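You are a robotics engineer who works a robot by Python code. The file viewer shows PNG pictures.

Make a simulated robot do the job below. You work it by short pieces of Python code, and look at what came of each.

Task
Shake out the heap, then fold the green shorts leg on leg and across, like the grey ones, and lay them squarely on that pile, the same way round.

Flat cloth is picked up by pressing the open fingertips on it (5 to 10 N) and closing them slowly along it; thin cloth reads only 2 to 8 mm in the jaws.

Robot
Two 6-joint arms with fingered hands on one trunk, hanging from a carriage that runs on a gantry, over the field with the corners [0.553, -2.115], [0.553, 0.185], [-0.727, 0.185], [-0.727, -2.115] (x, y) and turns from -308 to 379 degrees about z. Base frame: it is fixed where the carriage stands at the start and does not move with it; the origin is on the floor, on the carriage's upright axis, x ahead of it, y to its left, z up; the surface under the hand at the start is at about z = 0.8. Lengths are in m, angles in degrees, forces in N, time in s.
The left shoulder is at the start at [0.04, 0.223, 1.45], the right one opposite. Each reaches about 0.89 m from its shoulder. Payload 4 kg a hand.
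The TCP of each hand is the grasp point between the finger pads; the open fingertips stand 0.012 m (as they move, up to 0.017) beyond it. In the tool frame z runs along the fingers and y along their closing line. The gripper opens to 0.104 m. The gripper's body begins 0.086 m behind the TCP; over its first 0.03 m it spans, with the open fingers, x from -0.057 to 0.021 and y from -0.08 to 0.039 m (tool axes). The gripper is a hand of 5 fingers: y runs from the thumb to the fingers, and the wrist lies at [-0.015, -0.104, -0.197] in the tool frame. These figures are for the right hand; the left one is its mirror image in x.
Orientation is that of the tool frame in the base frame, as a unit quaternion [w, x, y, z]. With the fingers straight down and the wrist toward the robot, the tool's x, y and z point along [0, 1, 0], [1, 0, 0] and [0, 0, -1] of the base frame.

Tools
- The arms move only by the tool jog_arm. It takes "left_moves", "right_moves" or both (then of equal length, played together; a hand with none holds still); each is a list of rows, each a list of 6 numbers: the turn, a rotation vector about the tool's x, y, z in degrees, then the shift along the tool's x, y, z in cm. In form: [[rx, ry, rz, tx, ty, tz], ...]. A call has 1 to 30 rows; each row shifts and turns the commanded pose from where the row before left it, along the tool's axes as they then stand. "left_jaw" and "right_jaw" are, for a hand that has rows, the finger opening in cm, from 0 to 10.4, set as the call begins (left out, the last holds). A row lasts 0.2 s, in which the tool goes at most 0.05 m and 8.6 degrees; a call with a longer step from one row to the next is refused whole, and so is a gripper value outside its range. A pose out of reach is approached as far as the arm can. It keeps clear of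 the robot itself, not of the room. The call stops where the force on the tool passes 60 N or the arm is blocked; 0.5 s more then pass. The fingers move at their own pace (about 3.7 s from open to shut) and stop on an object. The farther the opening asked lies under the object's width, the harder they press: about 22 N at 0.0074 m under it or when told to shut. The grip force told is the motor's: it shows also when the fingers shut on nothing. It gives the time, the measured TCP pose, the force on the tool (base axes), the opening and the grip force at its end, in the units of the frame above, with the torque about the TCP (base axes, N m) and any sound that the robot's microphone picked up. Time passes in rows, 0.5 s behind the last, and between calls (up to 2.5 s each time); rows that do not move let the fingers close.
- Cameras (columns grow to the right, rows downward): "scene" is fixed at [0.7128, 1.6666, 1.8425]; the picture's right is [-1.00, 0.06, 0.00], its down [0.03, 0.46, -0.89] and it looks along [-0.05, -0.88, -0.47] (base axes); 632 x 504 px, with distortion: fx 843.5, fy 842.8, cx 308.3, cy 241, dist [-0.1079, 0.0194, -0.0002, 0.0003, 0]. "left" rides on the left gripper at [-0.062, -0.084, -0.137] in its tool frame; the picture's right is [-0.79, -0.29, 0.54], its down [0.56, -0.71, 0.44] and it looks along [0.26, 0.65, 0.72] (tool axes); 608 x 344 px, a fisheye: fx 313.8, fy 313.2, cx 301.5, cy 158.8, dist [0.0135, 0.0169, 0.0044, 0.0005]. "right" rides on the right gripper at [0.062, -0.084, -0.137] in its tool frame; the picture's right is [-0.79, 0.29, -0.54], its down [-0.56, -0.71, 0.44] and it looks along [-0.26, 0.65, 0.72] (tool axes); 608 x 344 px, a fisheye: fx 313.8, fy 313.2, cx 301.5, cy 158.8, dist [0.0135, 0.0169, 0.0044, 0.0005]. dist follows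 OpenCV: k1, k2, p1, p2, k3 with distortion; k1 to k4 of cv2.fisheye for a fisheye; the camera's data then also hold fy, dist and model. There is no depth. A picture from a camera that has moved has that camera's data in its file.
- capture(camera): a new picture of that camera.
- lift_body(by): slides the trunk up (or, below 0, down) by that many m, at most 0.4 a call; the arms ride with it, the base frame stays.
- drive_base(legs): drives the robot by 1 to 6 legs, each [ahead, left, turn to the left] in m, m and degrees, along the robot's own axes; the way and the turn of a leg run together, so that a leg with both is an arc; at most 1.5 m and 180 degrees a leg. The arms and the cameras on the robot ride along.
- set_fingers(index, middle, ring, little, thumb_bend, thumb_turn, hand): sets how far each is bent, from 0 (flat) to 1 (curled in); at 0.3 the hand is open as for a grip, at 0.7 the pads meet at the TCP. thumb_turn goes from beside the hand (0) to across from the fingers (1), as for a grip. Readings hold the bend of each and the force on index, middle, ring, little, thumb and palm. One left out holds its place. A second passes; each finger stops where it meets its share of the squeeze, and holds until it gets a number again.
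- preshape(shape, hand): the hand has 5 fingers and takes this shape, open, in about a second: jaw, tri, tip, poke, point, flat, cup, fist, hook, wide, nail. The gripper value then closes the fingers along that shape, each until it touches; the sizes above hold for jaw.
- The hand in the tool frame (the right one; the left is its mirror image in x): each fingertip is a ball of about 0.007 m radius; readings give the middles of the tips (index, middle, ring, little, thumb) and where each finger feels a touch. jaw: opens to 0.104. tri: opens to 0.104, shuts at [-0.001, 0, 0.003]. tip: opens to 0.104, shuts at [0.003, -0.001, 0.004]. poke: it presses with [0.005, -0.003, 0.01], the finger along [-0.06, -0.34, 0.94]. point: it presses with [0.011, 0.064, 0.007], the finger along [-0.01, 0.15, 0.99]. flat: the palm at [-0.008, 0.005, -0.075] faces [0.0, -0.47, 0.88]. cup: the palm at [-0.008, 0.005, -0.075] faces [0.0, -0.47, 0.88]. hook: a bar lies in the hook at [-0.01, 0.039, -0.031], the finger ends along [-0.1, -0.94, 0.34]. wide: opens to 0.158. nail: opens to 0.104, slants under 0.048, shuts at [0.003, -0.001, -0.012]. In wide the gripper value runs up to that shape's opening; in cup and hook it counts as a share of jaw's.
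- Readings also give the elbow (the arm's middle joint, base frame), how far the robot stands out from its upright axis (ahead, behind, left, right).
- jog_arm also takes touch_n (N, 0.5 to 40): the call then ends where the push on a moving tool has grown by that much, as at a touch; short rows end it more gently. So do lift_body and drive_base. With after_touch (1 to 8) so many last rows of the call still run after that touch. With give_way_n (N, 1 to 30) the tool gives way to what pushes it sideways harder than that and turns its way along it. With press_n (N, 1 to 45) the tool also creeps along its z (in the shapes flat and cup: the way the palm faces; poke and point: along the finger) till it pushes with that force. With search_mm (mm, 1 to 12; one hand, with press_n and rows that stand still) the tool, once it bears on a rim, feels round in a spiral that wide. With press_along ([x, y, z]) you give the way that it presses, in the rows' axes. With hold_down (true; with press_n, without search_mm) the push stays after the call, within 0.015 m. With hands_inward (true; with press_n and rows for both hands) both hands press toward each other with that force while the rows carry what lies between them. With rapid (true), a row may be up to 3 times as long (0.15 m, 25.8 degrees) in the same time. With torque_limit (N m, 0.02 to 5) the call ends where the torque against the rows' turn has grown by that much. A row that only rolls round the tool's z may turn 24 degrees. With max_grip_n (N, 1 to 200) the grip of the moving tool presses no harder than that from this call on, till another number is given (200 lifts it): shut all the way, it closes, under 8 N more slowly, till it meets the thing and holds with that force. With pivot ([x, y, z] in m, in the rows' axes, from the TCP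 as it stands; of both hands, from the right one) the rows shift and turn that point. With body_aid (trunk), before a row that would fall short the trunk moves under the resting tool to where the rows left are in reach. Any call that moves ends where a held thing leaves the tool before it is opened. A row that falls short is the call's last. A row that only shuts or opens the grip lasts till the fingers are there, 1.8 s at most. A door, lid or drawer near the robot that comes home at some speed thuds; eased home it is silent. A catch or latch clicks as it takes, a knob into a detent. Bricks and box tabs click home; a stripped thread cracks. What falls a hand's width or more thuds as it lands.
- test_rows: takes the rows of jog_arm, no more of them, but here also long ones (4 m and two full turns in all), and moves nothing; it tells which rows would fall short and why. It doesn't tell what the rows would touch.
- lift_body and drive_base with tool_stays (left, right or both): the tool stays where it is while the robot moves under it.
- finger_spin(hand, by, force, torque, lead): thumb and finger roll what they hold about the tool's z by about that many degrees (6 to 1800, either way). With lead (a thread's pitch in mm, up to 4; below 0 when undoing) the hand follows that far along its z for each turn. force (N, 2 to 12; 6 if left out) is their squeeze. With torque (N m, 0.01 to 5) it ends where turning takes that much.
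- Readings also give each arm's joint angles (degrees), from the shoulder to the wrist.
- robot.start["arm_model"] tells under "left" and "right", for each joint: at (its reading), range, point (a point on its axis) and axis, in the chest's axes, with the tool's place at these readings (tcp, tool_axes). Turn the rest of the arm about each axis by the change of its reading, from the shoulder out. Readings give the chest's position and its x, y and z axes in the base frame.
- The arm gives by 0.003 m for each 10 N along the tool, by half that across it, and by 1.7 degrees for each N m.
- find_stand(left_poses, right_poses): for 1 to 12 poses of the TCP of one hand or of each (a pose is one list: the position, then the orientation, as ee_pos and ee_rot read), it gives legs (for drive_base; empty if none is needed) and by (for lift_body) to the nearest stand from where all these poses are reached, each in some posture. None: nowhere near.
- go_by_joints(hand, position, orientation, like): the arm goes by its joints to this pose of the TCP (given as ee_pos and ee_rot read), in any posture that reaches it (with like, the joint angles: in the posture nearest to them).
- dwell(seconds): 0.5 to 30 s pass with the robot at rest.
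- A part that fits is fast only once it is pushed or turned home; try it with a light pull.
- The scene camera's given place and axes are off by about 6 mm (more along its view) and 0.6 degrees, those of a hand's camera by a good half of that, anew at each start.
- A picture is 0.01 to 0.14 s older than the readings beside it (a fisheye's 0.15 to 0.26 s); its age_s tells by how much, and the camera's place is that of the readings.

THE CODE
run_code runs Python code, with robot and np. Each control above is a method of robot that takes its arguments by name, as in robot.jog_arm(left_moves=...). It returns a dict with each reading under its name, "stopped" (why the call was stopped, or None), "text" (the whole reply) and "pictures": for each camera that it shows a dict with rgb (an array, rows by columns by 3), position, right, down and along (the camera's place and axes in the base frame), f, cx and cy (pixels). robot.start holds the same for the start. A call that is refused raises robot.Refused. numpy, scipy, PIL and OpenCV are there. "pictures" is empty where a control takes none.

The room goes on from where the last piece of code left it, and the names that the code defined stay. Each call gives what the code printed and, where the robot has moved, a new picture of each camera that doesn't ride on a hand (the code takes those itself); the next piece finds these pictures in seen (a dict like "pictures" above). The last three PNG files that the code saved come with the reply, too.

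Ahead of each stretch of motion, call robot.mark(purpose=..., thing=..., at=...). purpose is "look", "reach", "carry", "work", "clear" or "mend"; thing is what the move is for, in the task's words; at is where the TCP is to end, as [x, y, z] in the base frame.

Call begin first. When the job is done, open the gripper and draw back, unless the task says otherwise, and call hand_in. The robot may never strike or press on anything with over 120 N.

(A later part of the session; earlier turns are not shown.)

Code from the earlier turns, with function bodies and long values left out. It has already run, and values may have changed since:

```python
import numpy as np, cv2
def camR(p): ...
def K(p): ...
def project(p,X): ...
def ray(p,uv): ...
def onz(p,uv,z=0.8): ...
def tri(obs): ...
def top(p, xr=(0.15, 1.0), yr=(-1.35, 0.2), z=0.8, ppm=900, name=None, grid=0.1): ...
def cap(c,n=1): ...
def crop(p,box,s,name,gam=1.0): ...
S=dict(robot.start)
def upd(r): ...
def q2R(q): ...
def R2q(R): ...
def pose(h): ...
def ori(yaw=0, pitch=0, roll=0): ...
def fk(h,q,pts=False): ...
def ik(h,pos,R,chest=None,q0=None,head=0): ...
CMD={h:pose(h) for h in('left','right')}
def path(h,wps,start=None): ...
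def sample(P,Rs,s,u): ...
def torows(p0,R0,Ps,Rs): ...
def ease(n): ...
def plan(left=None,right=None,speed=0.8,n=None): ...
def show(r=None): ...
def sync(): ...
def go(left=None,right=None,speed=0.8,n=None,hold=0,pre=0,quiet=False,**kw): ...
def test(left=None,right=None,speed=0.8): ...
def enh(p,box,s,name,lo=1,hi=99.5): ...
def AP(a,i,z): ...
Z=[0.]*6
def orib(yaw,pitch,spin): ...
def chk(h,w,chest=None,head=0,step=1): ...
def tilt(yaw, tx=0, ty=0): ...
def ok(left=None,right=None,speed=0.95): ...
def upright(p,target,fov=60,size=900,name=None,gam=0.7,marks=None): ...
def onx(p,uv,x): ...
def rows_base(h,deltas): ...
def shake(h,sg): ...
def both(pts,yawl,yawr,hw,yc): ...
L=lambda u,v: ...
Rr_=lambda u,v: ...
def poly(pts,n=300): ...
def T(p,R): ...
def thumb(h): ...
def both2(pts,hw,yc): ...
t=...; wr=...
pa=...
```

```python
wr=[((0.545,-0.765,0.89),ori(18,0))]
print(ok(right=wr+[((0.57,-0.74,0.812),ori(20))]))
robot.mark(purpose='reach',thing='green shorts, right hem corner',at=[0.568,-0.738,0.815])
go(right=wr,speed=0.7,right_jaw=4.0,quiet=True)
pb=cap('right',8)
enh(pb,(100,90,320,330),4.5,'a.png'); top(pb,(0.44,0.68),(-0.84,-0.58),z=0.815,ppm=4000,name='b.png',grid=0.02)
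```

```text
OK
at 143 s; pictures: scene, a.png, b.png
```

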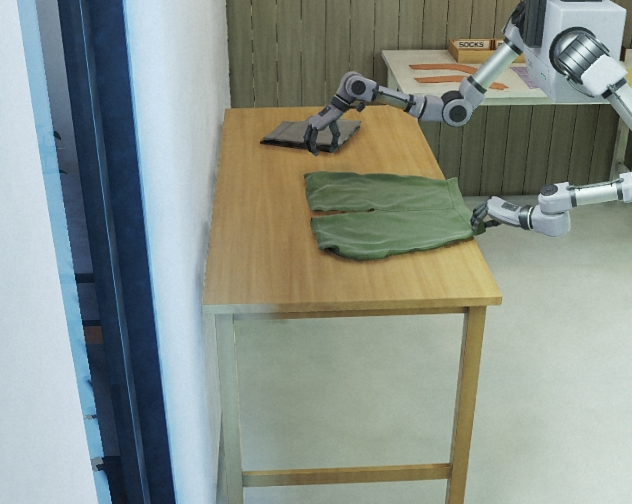

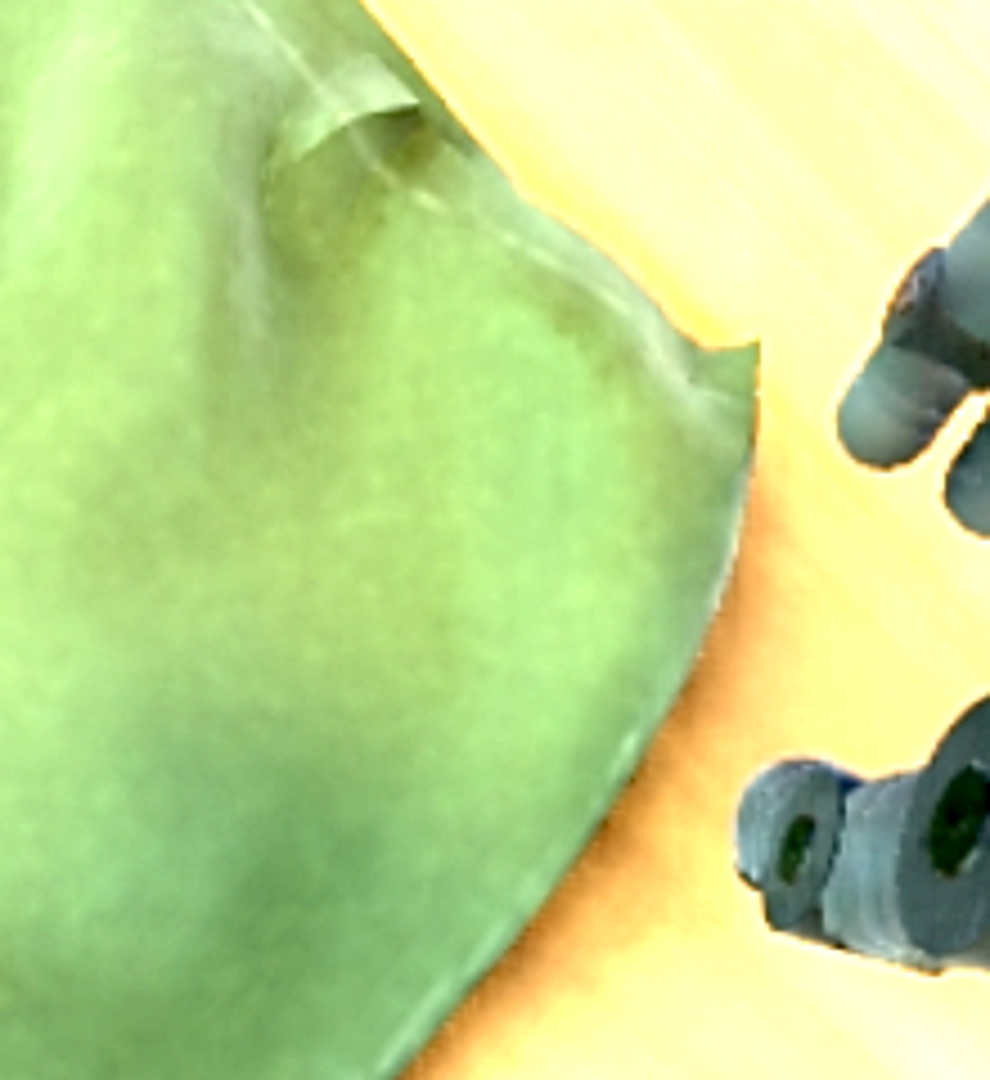

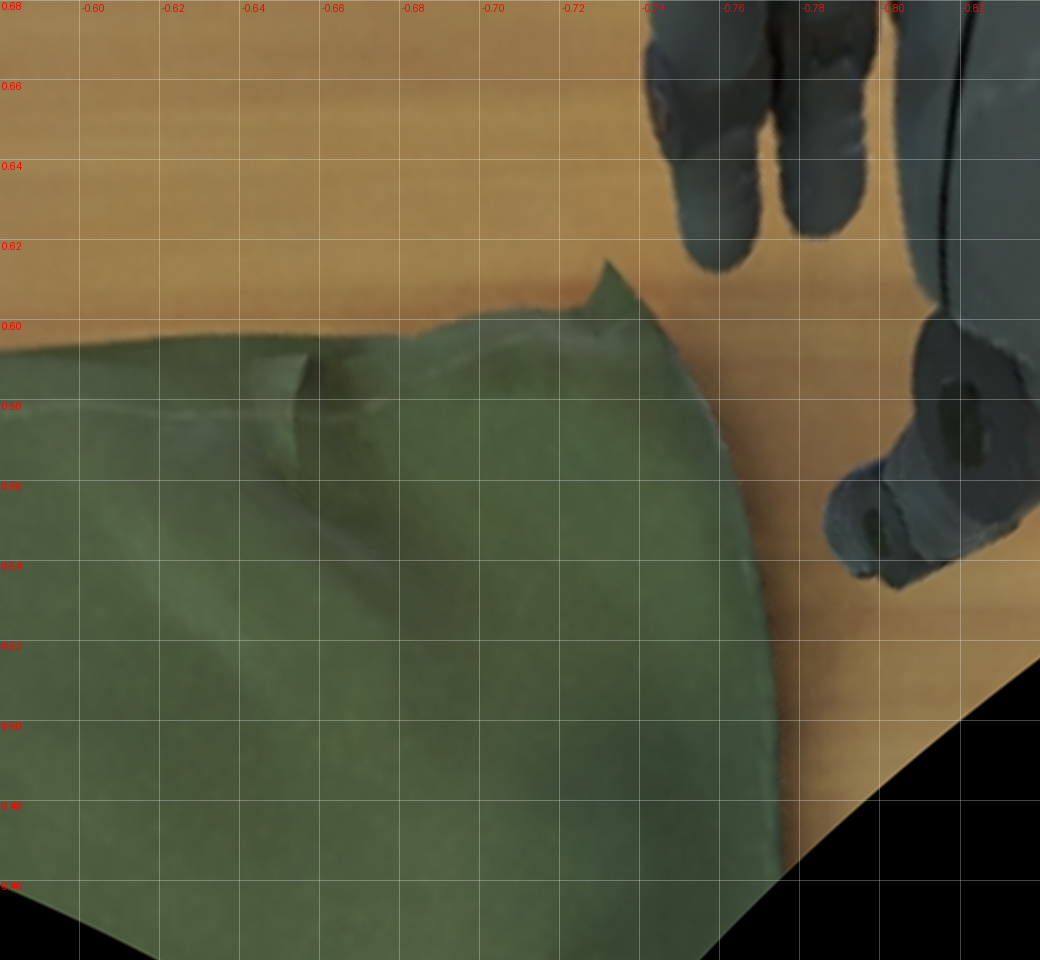

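```python
print(tri([(pa,(207.3,127.3)),(pb,(268.9,166.2))]))
def pinch(h,xy,R,via=None,force=7,z0=0.836,speed=0.5,jaw=None):
    kw={} if jaw is None else {h+'_jaw':jaw}
    w=(via or [])+[(np.r_[xy,z0],R)]
    t=ok(**{h:w+[(np.r_[xy,0.806],R)]},speed=speed)
    if t!='OK': print(t); return False
    go(**{h:w},speed=speed,quiet=True,**kw)
    r=go(**{h:[(np.r_[xy,0.800],R)]},n=7,touch_n=3,quiet=True); print('touch',S[h+'_ee_pos'],S[h+'_force'],r['stopped'] is not None)
    r=upd(robot.jog_arm(**{h+'_moves':[Z]*3,h+'_jaw':0},press_n=force)); CMD[h]=pose(h); show(r)
    return True
R=ori(22,0)
if pinch('right',(0.574,-0.737),R,via=[((0.568,-0.742,0.86),R)]):
    pc=cap('right',2); crop(pc,(130,100,400,344),4,'a.png',0.7)
```

```text
(array([ 0.59177433, -0.73361733,  0.84229736]), [array([-0.1, -0.7]), array([-0.1,  1.2])])
touch [0.5745, -0.7392, 0.8142] [0.1, 0.2, 1.7] True
t 148.9 stopped None base [-0.1057, -0.5179, -0.2] chest [-0.1038, -0.5162, 1.299]
  left [ 0.1509 -0.3468  0.8279] yaw,pitch,roll [-35.3  42.   -0.2] F [-0.6, -0.3, -0.2] open 0.0 grip 21.6 [0.0, 0.0, 0.0, 0.0, 0.0, 0.1] q [-48.7, 27.6, 0.0, 125.6, 120.3, -19.1, -106.0]
  right [ 0.5758 -0.7391  0.8141] yaw,pitch,roll [21.8 -0.1  0.2] F [-1.3, 0.4, 7.6] open 0.0 grip 22.0 [0.0, 0.1, 0.0, 0.0, 0.1, 0.0] q [38.6, -0.8, 0.0, 53.1, 14.5, -57.7, -25.4]
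at 149 s; pictures: scene, a.png
```

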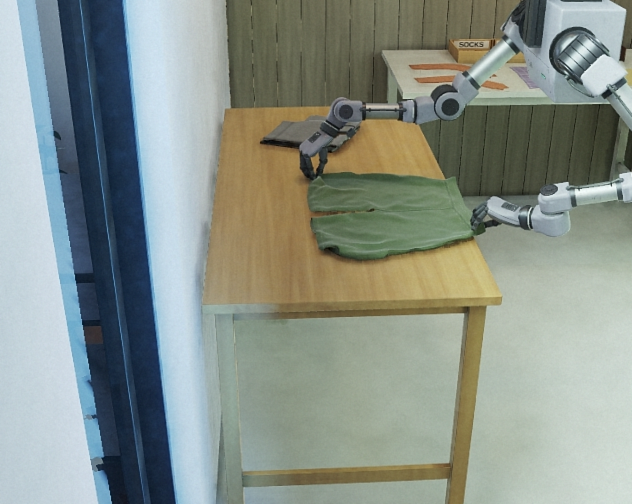

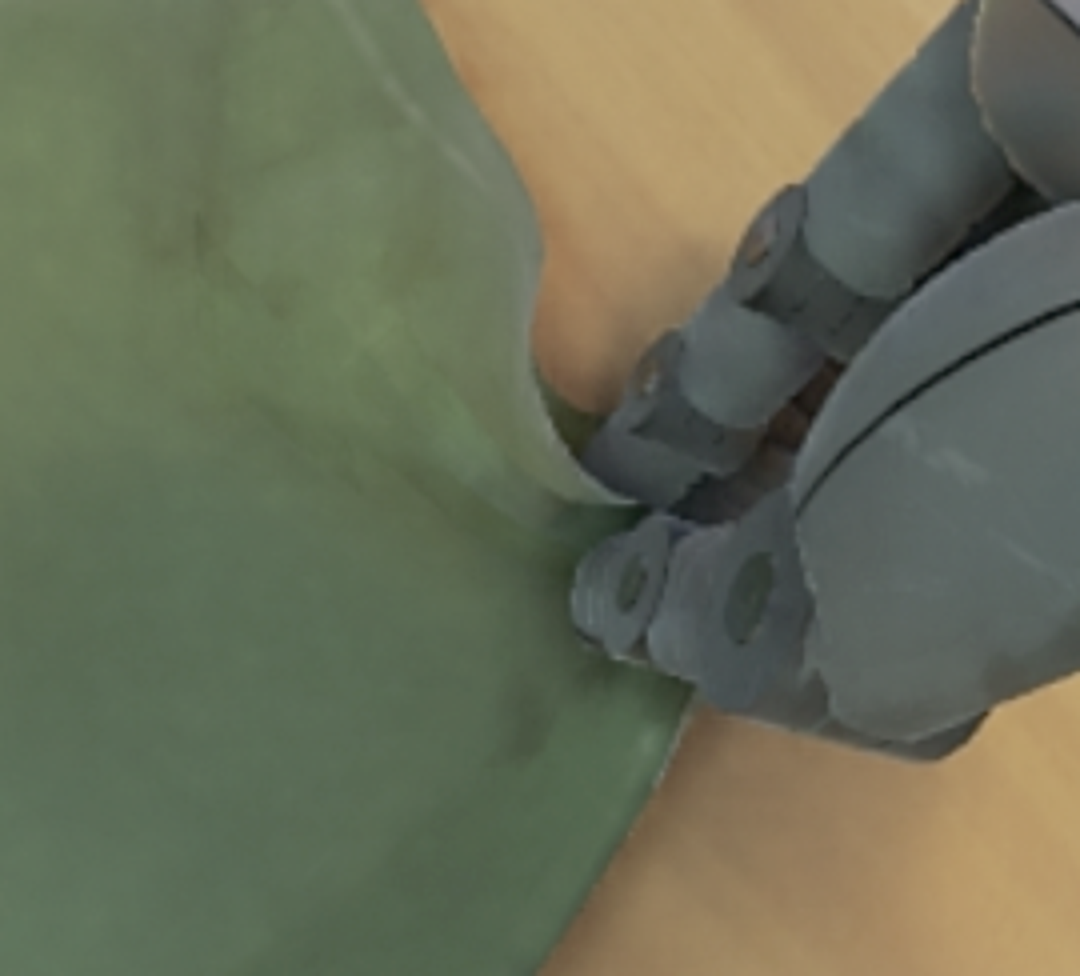

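```python
robot.mark(purpose='work',thing='green shorts, straighten the right leg',at=[0.585,-0.788,0.822])
go(right=[((0.578,-0.748,0.838),ori(18)),((0.585,-0.778,0.838),ori(10)),((0.585,-0.787,0.823),ori(8))],speed=0.35)
pc=cap('right',4); s1=cap('scene',4)
crop(pc,(0,0,408,344),3,'a.png',0.8); top(s1,(0.1,0.7),(-0.9,-0.15),z=0.81,ppm=1500,name='b.png')
```

```text
6 rows
t 150.5 stopped None base [-0.1057, -0.5179, -0.2] chest [-0.1041, -0.5159, 1.299]
  left [ 0.1508 -0.3466  0.8279] yaw,pitch,roll [-35.3  42.   -0.2] F [0.7, -1.3, -0.3] open 0.0 grip 22.1 [0.1, 0.0, 0.0, 0.1, 0.1, 0.0] q [-48.6, 27.5, 0.0, 125.5, 120.2, -19.1, -105.9]
  right [ 0.5834 -0.7863  0.8203] yaw,pitch,roll [8.  0.3 0.2] F [-1.4, 2.2, 1.1] open 0.0 grip 21.7 [0.0, 0.0, 0.1, 0.1, 0.1, 0.1] q [38.3, 1.6, 0.0, 52.9, 8.1, -54.6, -11.0]
at 151 s; pictures: scene, a.png, b.png
```

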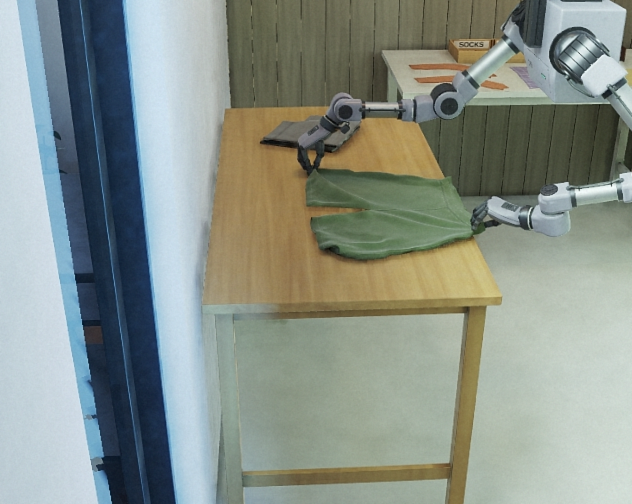

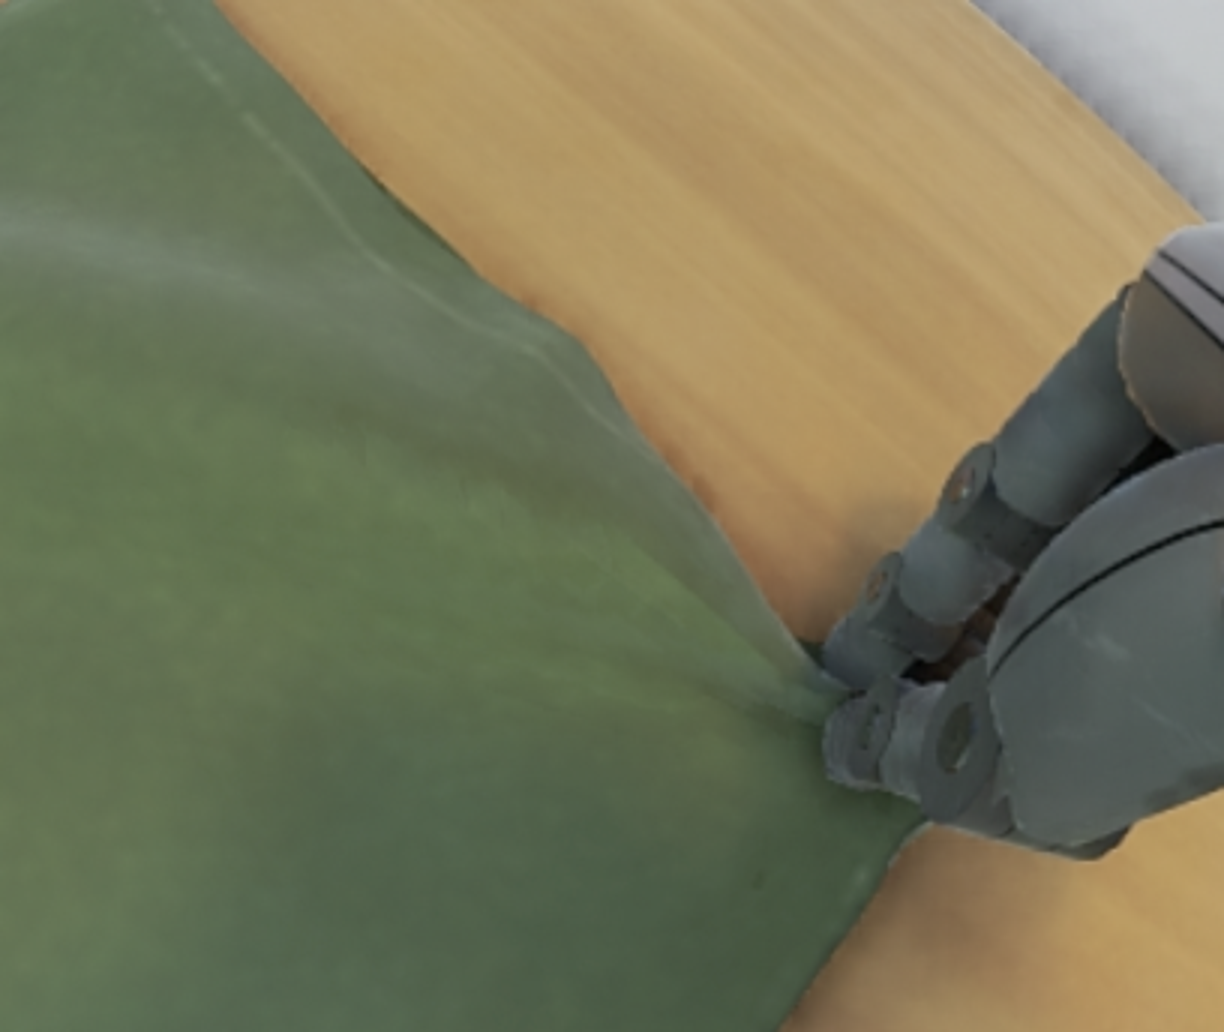

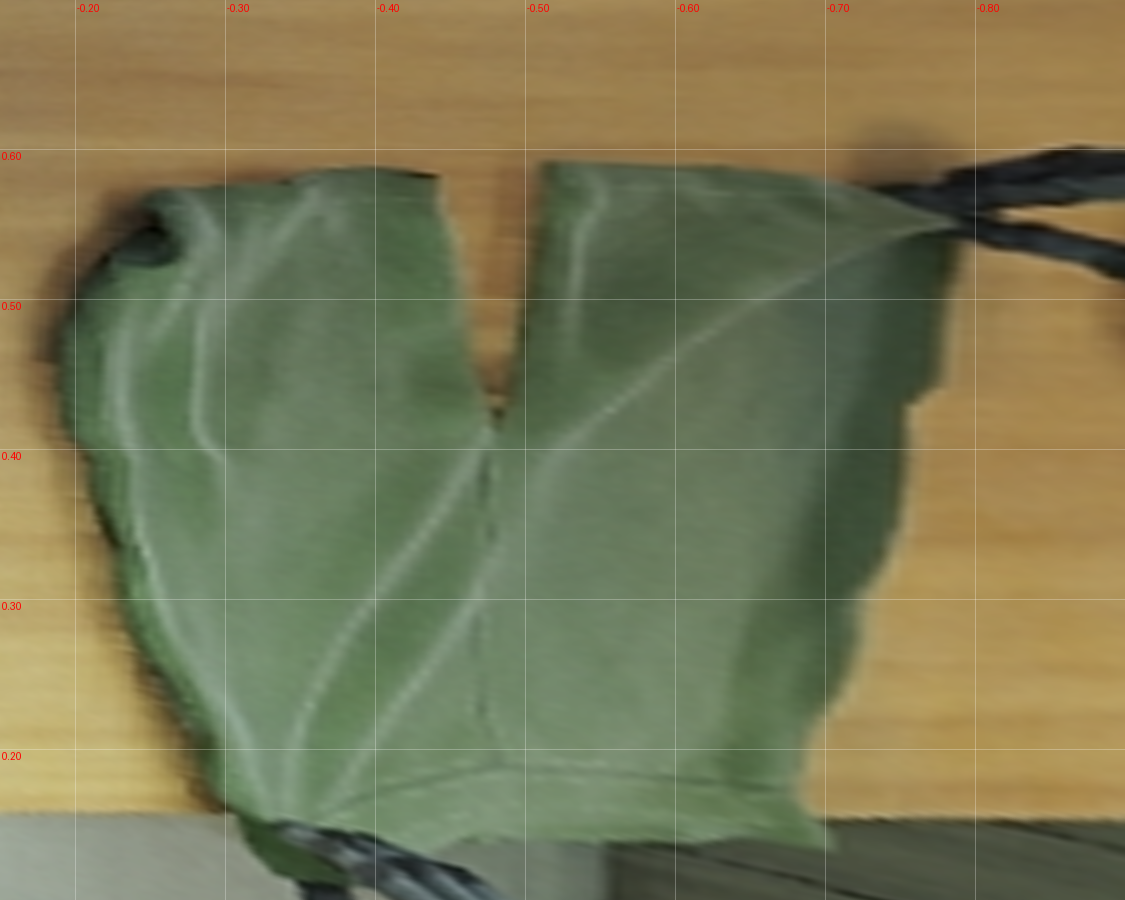

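```python
pl,Rl=pose('left')
for f in (0.33,0.66,1.0):
    print(ik('left',pl,Rl,[-0.104+0.054*f,-0.516-0.044*f,1.299],head=30*f))
print(ik('right',(0.56,-0.26,0.815),ori(65),[-0.05,-0.56,1.299],head=30),ik('right',(0.56,-0.22,0.85),ori(65),[-0.05,-0.56,1.299],head=30))
print(ik('right',(0.56,-0.26,0.815),ori(65),[0.0,-0.54,1.299],head=30),ik('right',(0.56,-0.22,0.85),ori(65),[0.0,-0.54,1.299],head=30),ik('left',pl,Rl,[0.0,-0.54,1.299],head=30))
print(ik('right',(0.56,-0.26,0.815),ori(65),[-0.03,-0.56,1.299],head=36),ik('right',(0.56,-0.22,0.85),ori(65),[-0.03,-0.56,1.299],head=36),ik('left',pl,Rl,[-0.03,-0.56,1.299],head=36))
robot.mark(purpose='clear',thing='green shorts, right hem corner',at=[0.50,-0.74,1.0])
go(right=[((0.582,-0.783,0.821),ori(8))],n=3,right_jaw=3.5,quiet=True)
go(right=[((0.58,-0.787,0.87),ori(10)),((0.49,-0.745,1.0),ori(20))],speed=0.7,right_jaw=4.5)
pc=cap('right',4); s1=cap('scene',4)
top(pc,(0.15,0.75),(-0.90,-0.25),z=0.81,ppm=1600,name='a.png',grid=0.05); top(s1,(0.1,0.7),(-0.9,-0.15),z=0.81,ppm=1500,name='b.png')
```

```text
(array([-43.,  21.,   0., 126., 100., -32., -90.]), 0.0)
(array([-37.,  17.,   0., 124.,  92., -46., -85.]), 0.0)
(array([-30.,  12.,   0., 121.,  87., -60., -83.]), 0.0)
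(array([ 44., -16.,   0.,  40.,   6., -52., -29.]), 0.0) (array([ 52., -19.,   0.,  32.,   3., -50., -25.]), 0.0)
(array([ 31., -20.,   0.,  62.,   1., -61., -30.]), 0.0) (array([ 36., -23.,   0.,  58.,  -3., -62., -26.]), 0.0) (array([-39.,  16.,   0., 125.,  93., -56., -89.]), 0.0)
(array([ 34., -13.,   0.,  59.,   5., -60., -26.]), 0.0) (array([ 40., -16.,   0.,  54.,   2., -60., -23.]), 0.0) (array([-28.,   9.,   0., 120.,  85., -68., -83.]), 0.0)
right off by [-0.0018  0.0008 -0.0036] 0.3
8 rows
t 153.7 stopped None base [-0.1057, -0.5179, -0.2] chest [-0.104, -0.516, 1.299]
  left [ 0.1507 -0.3465  0.8279] yaw,pitch,roll [-35.3  42.   -0.2] F [-0.2, -0.6, -0.3] open 0.0 grip 22.3 [0.1, 0.1, 0.1, 0.0, 0.0, 0.0] q [-48.7, 27.6, 0.0, 125.6, 120.3, -19.1, -105.9]
  right [ 0.4882 -0.7442  0.9964] yaw,pitch,roll [19.7 -0.  -0.2] F [0.1, 0.4, 0.5] open 0.0432 grip 0.1 [0.1, 0.0, 0.0, 0.1, 0.1, 0.0] q [30.6, -1.4, 0.0, 101.5, 10.2, -96.7, -15.0]
at 154 s; pictures: scene, a.png, b.png
```

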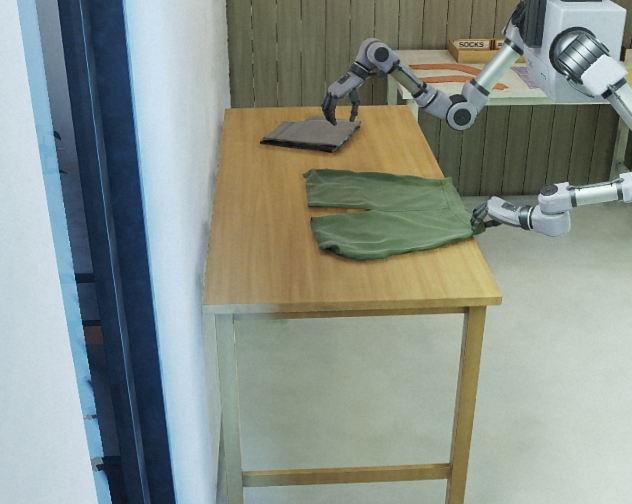

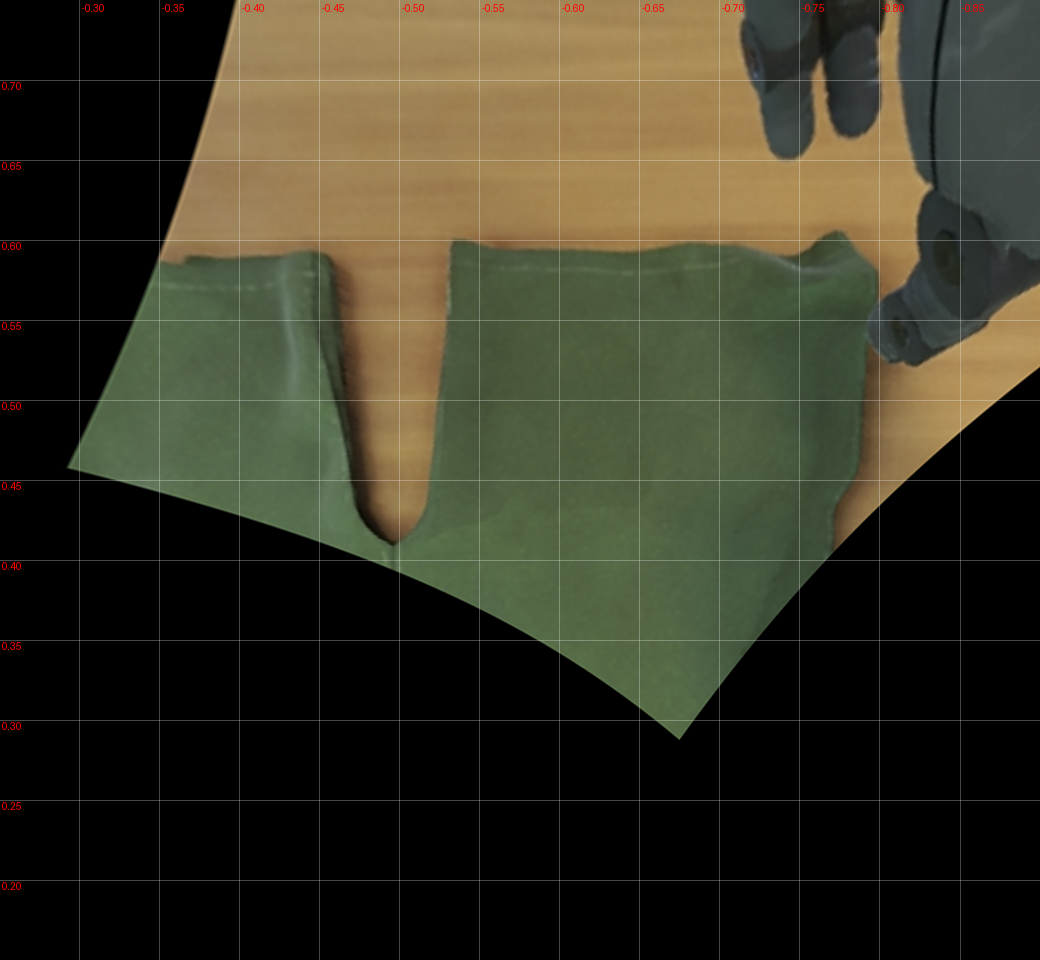

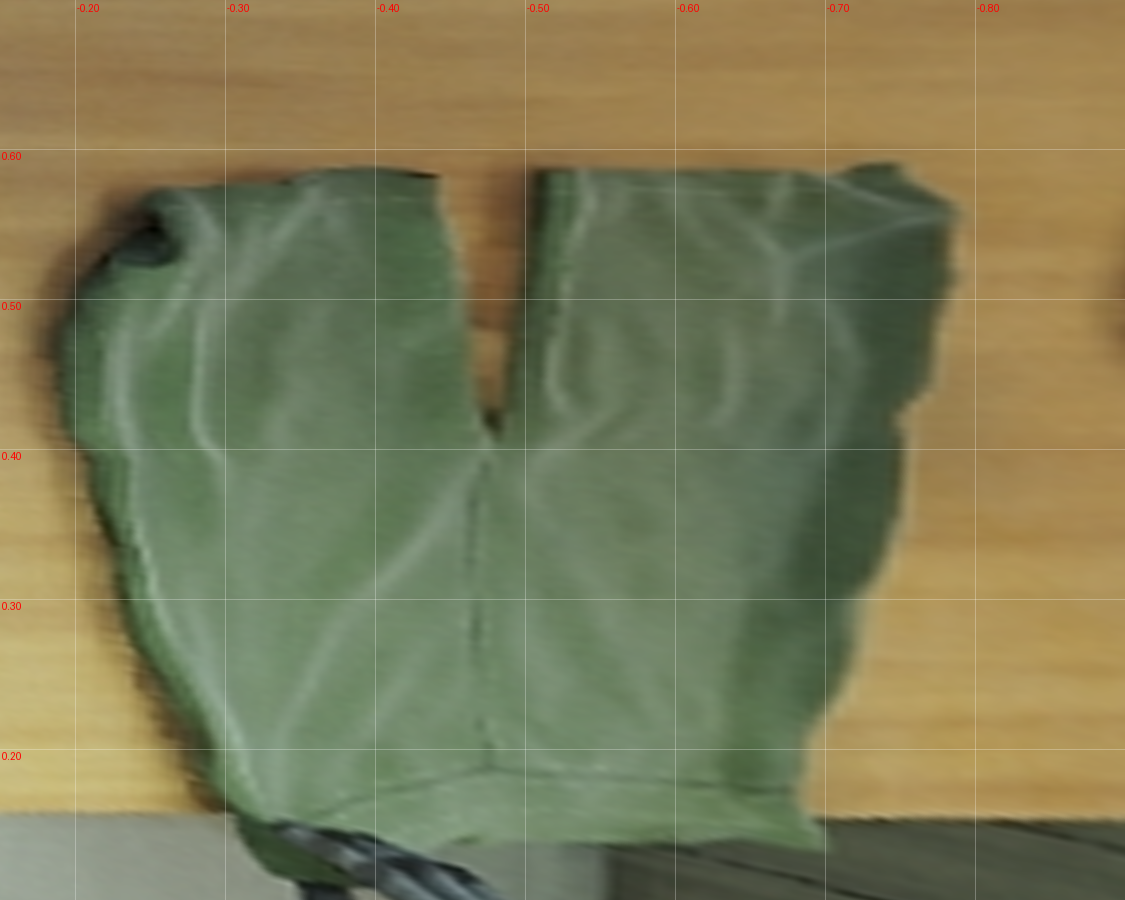

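```python
robot.mark(purpose='reach',thing='green shorts, left hem corner',at=[0.56,-0.26,0.815])
r=upd(robot.drive_base(legs=[[0.052,-0.063,36]],tool_stays='left')); sync(); show(r); print(r['text'][-80:])
pd=cap('right',8); s1=cap('scene',4)
crop(pd,(0,0,408,344),3,'a.png',0.8); top(pd,(0.25,0.70),(-0.55,-0.12),z=0.815,ppm=2400,name='b.png',grid=0.05); crop(s1,(300,205,400,270),11,'c.png',0.6)
```

```text
t 159.4 stopped None base [-0.0397, -0.5612, 36.1] chest [-0.0364, -0.5605, 1.299]
  left [ 0.1505 -0.3479  0.828 ] yaw,pitch,roll [-35.   42.1  -0.1] F [-0.3, -0.2, 0.0] open 0.0 grip 22.1 [0.0, 0.0, 0.0, 0.1, 0.0, 0.1] q [-27.4, 7.6, 0.0, 120.1, 83.9, -68.3, -82.8]
  right [ 0.5768 -0.396   0.9964] yaw,pitch,roll [55.8 -0.2 -0.1] F [0.2, 0.3, 0.7] open 0.0432 grip 0.0 [0.1, 0.0, 0.0, 0.0, 0.0, 0.0] q [30.8, -1.3, 0.0, 101.3, 10.3, -96.8, -14.9]
.5887, 0.0002], [-0.5887, 0.8083, -0.0002], [-0.0003, 0.0, 1.0]]
stops so far: 1
at 159 s; pictures: scene, a.png, b.png, c.png
```

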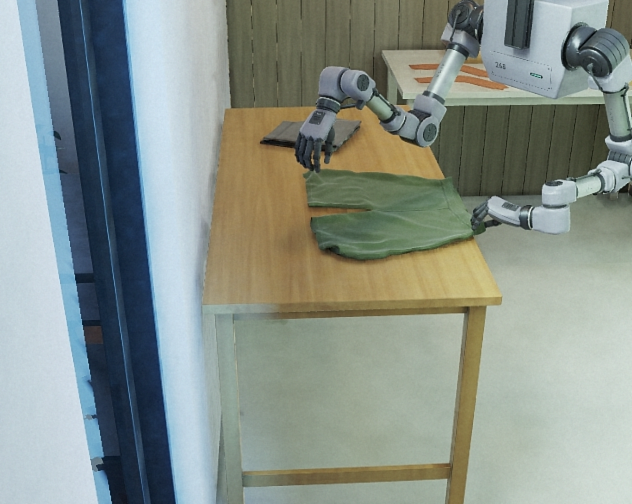

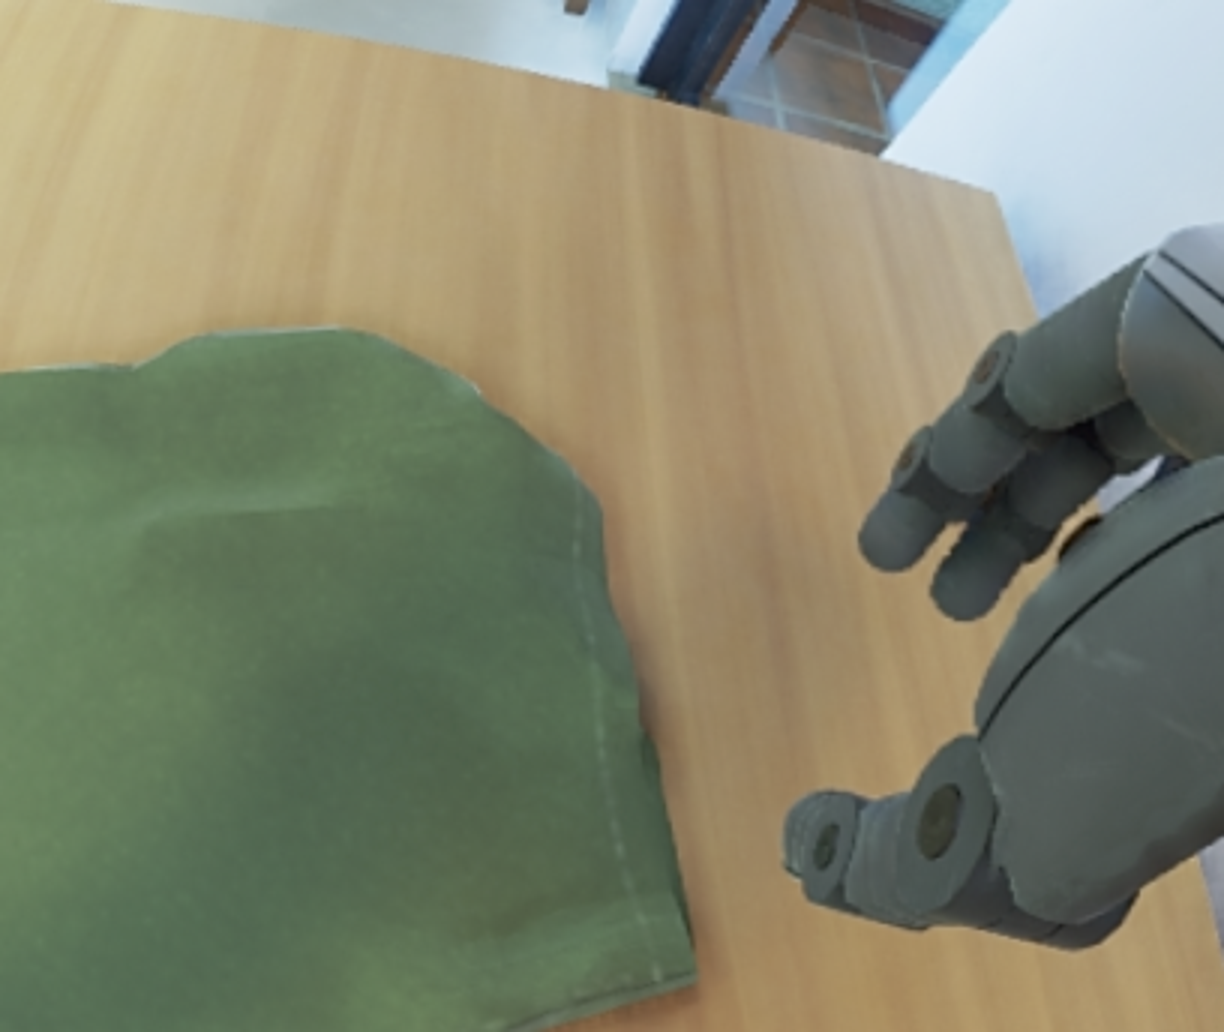

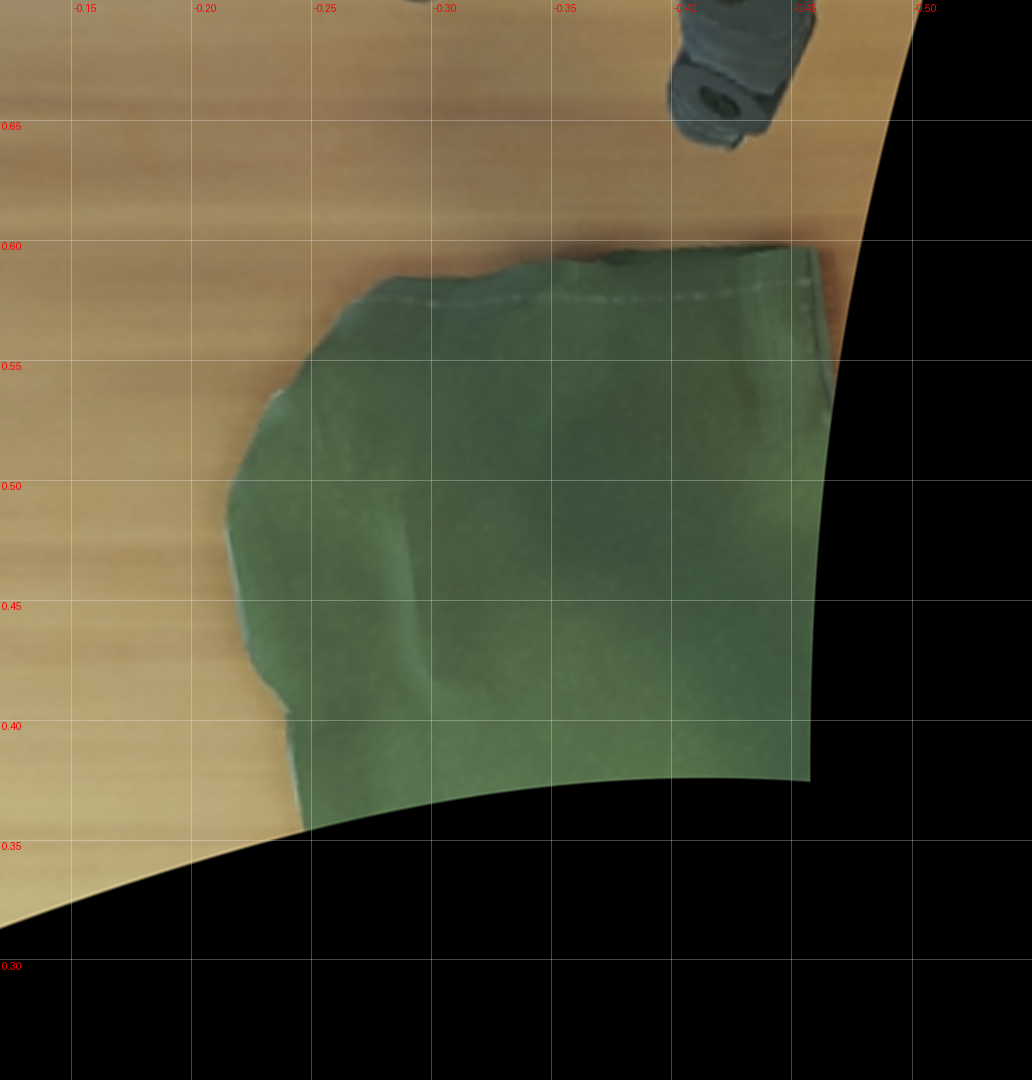

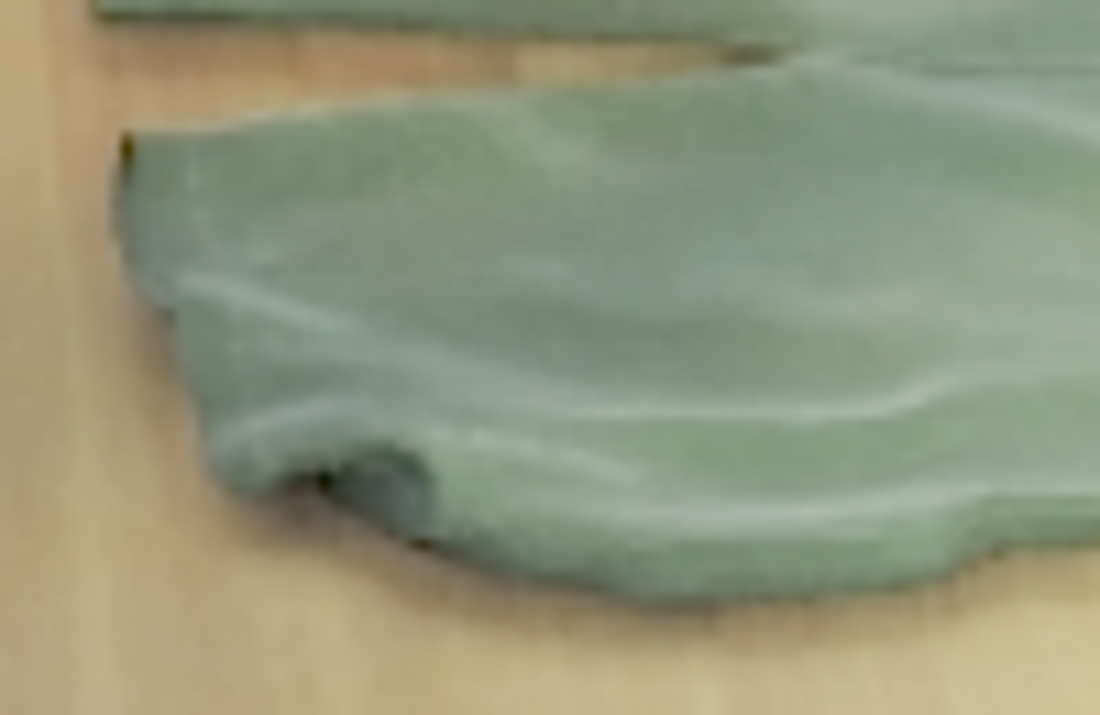

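```python
HEAD=36.1
R=ori(58,0)
robot.mark(purpose='mend',thing='green shorts, free the tucked left hem corner',at=[0.548,-0.292,0.815])
if pinch('right',(0.548,-0.290),R,via=[((0.552,-0.305,0.90),R)],force=5,z0=0.845,speed=0.7,jaw=3.2):
    w=[((0.552,-0.285,0.86),R),((0.555,-0.285,0.925),R)]
    print(ok(right=w))
    go(right=w,speed=0.45,hold=1)
    pd=cap('right',3); s1=cap('scene',4)
    crop(pd,(0,0,408,344),3,'a.png',0.8); crop(s1,(285,185,400,270),10,'b.png',0.6)
```

```text
touch [0.5487, -0.2895, 0.8154] [-0.6, 0.2, 2.8] True
t 165.8 stopped None base [-0.0397, -0.5613, 36.1] chest [-0.0364, -0.5605, 1.299]
  left [ 0.1505 -0.3479  0.828 ] yaw,pitch,roll [-35.   42.1  -0.1] F [0.1, -0.1, 0.1] open 0.0 grip 22.1 [0.0, 0.0, 0.0, 0.0, 0.1, 0.0] q [-27.4, 7.6, 0.0, 120.1, 83.9, -68.3, -82.8]
  right [ 0.5484 -0.29    0.815 ] yaw,pitch,roll [58.1 -0.1 -0. ] F [-1.2, -0.9, 6.0] open 0.0 grip 22.5 [0.0, 0.1, 0.1, 0.0, 0.1, 0.0] q [28.3, -12.5, 0.0, 68.2, 0.7, -61.7, -19.6]
OK
7 rows
t 167.4 stopped None base [-0.0397, -0.5612, 36.1] chest [-0.0368, -0.5606, 1.2989]
  left [ 0.1512 -0.3478  0.8285] yaw,pitch,roll [-35.1  42.2   0.1] F [3.6, 0.3, 1.0] open 0.0 grip 22.3 [0.1, 0.1, 0.0, 0.0, 0.0, 0.0] q [-27.3, 7.5, 0.0, 120.1, 84.0, -68.3, -82.9]
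  right [ 0.5529 -0.2861  0.9222] yaw,pitch,roll [58.1 -0.2  0.2] F [-4.4, -0.7, -1.1] open 0.0 grip 22.0 [0.0, 0.0, 0.0, 0.0, 0.0, 0.0] q [32.8, -14.4, 0.0, 80.6, -1.3, -78.7, -18.1]
at 168 s; pictures: scene, a.png, b.png
```

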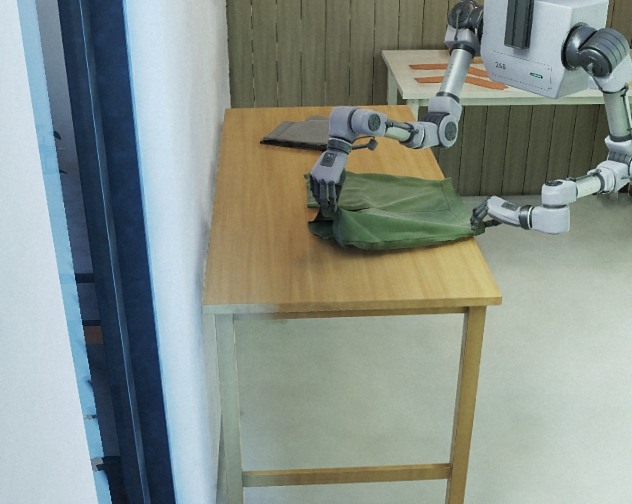

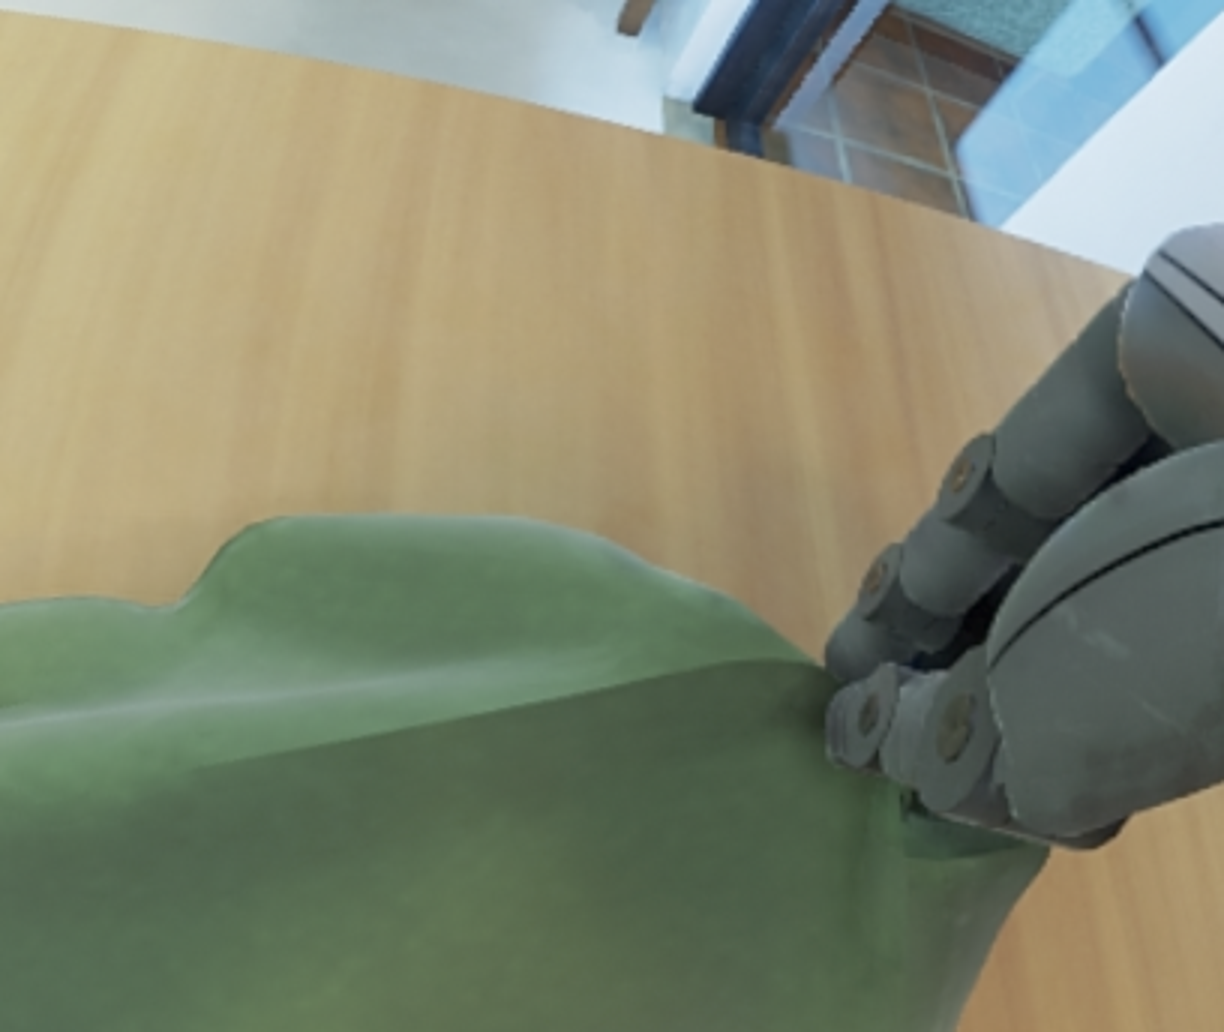

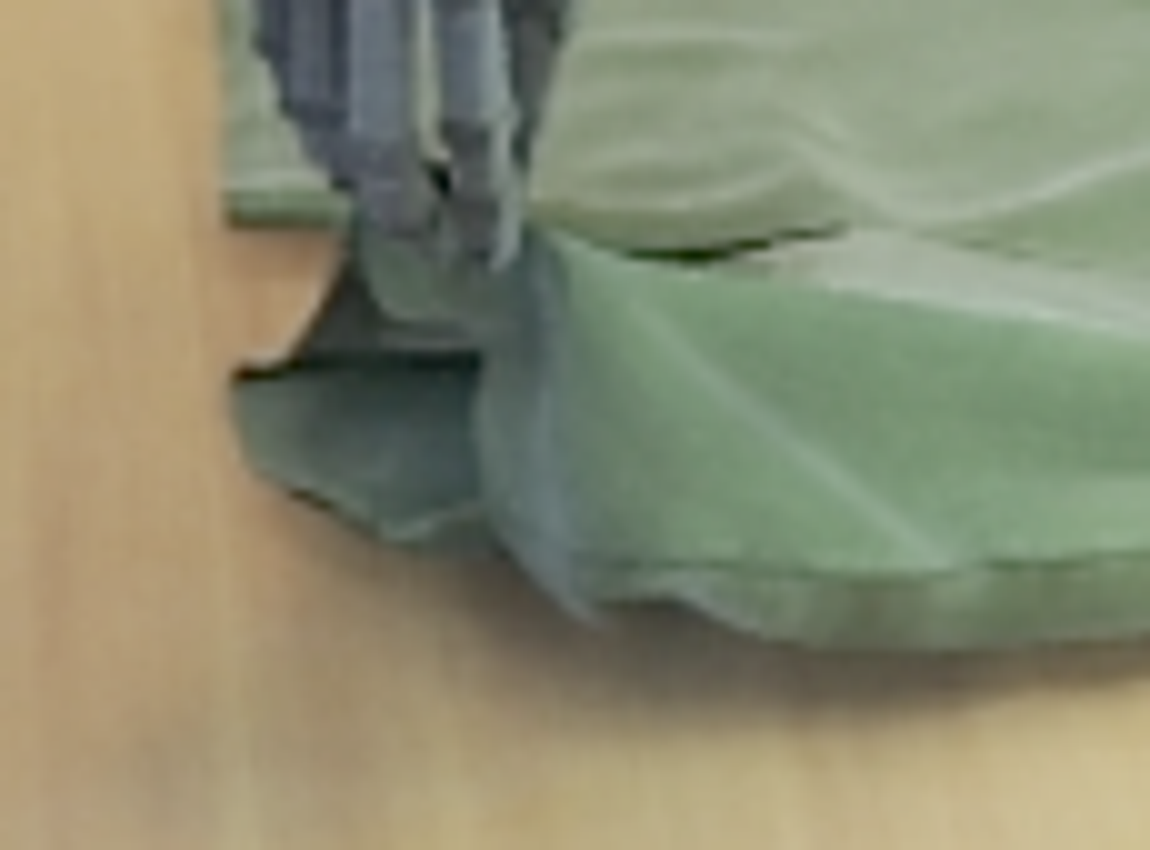

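```python
w=[((0.552,-0.305,0.895),R),((0.556,-0.335,0.855),R),((0.558,-0.352,0.83),R)]
print(ok(right=w))
go(right=w,speed=0.4)
s1=cap('scene',4); crop(s1,(285,185,400,270),10,'a.png',0.6)
r=upd(robot.jog_arm(right_moves=[Z],right_jaw=3.5))
go(right=[((0.558,-0.345,0.88),R),((0.565,-0.30,0.915),R)],speed=0.6)
pe=cap('right',8); s1=cap('scene',4)
top(pe,(0.36,0.66),(-0.45,-0.15),z=0.815,ppm=3400,name='b.png',grid=0.02); crop(s1,(285,185,400,270),10,'c.png',0.6)
```

```text
OK
7 rows
t 169.3 stopped None base [-0.0397, -0.5612, 36.1] chest [-0.0367, -0.5604, 1.299]
  left [ 0.1503 -0.3477  0.828 ] yaw,pitch,roll [-35.   42.1  -0.1] F [0.6, -0.1, 0.3] open 0.0 grip 22.2 [0.1, 0.0, 0.0, 0.1, 0.1, 0.0] q [-27.4, 7.6, 0.0, 120.1, 83.9, -68.3, -82.8]
  right [ 0.5569 -0.3517  0.828 ] yaw,pitch,roll [58.1 -0.1  0.1] F [-1.1, 0.6, 0.2] open 0.0 grip 21.7 [0.0, 0.0, 0.1, 0.1, 0.0, 0.0] q [22.8, -6.8, 0.0, 80.8, 6.9, -69.2, -21.7]
5 rows
t 172.2 stopped None base [-0.0397, -0.5612, 36.1] chest [-0.0366, -0.5604, 1.2989]
  left [ 0.1503 -0.3478  0.828 ] yaw,pitch,roll [-35.   42.1  -0.1] F [-0.2, 0.1, 0.0] open 0.0 grip 21.8 [0.0, 0.0, 0.0, 0.0, 0.0, 0.1] q [-27.5, 7.6, 0.0, 120.1, 83.9, -68.3, -82.8]
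  right [ 0.5646 -0.2996  0.913 ] yaw,pitch,roll [58.1 -0.1  0.1] F [0.2, 0.2, 0.2] open 0.0356 grip 0.1 [0.0, 0.0, 0.0, 0.1, 0.0, 0.1] q [32.3, -11.9, 0.0, 80.2, 1.2, -77.9, -18.7]
at 172 s; pictures: scene, a.png, b.png, c.png
```

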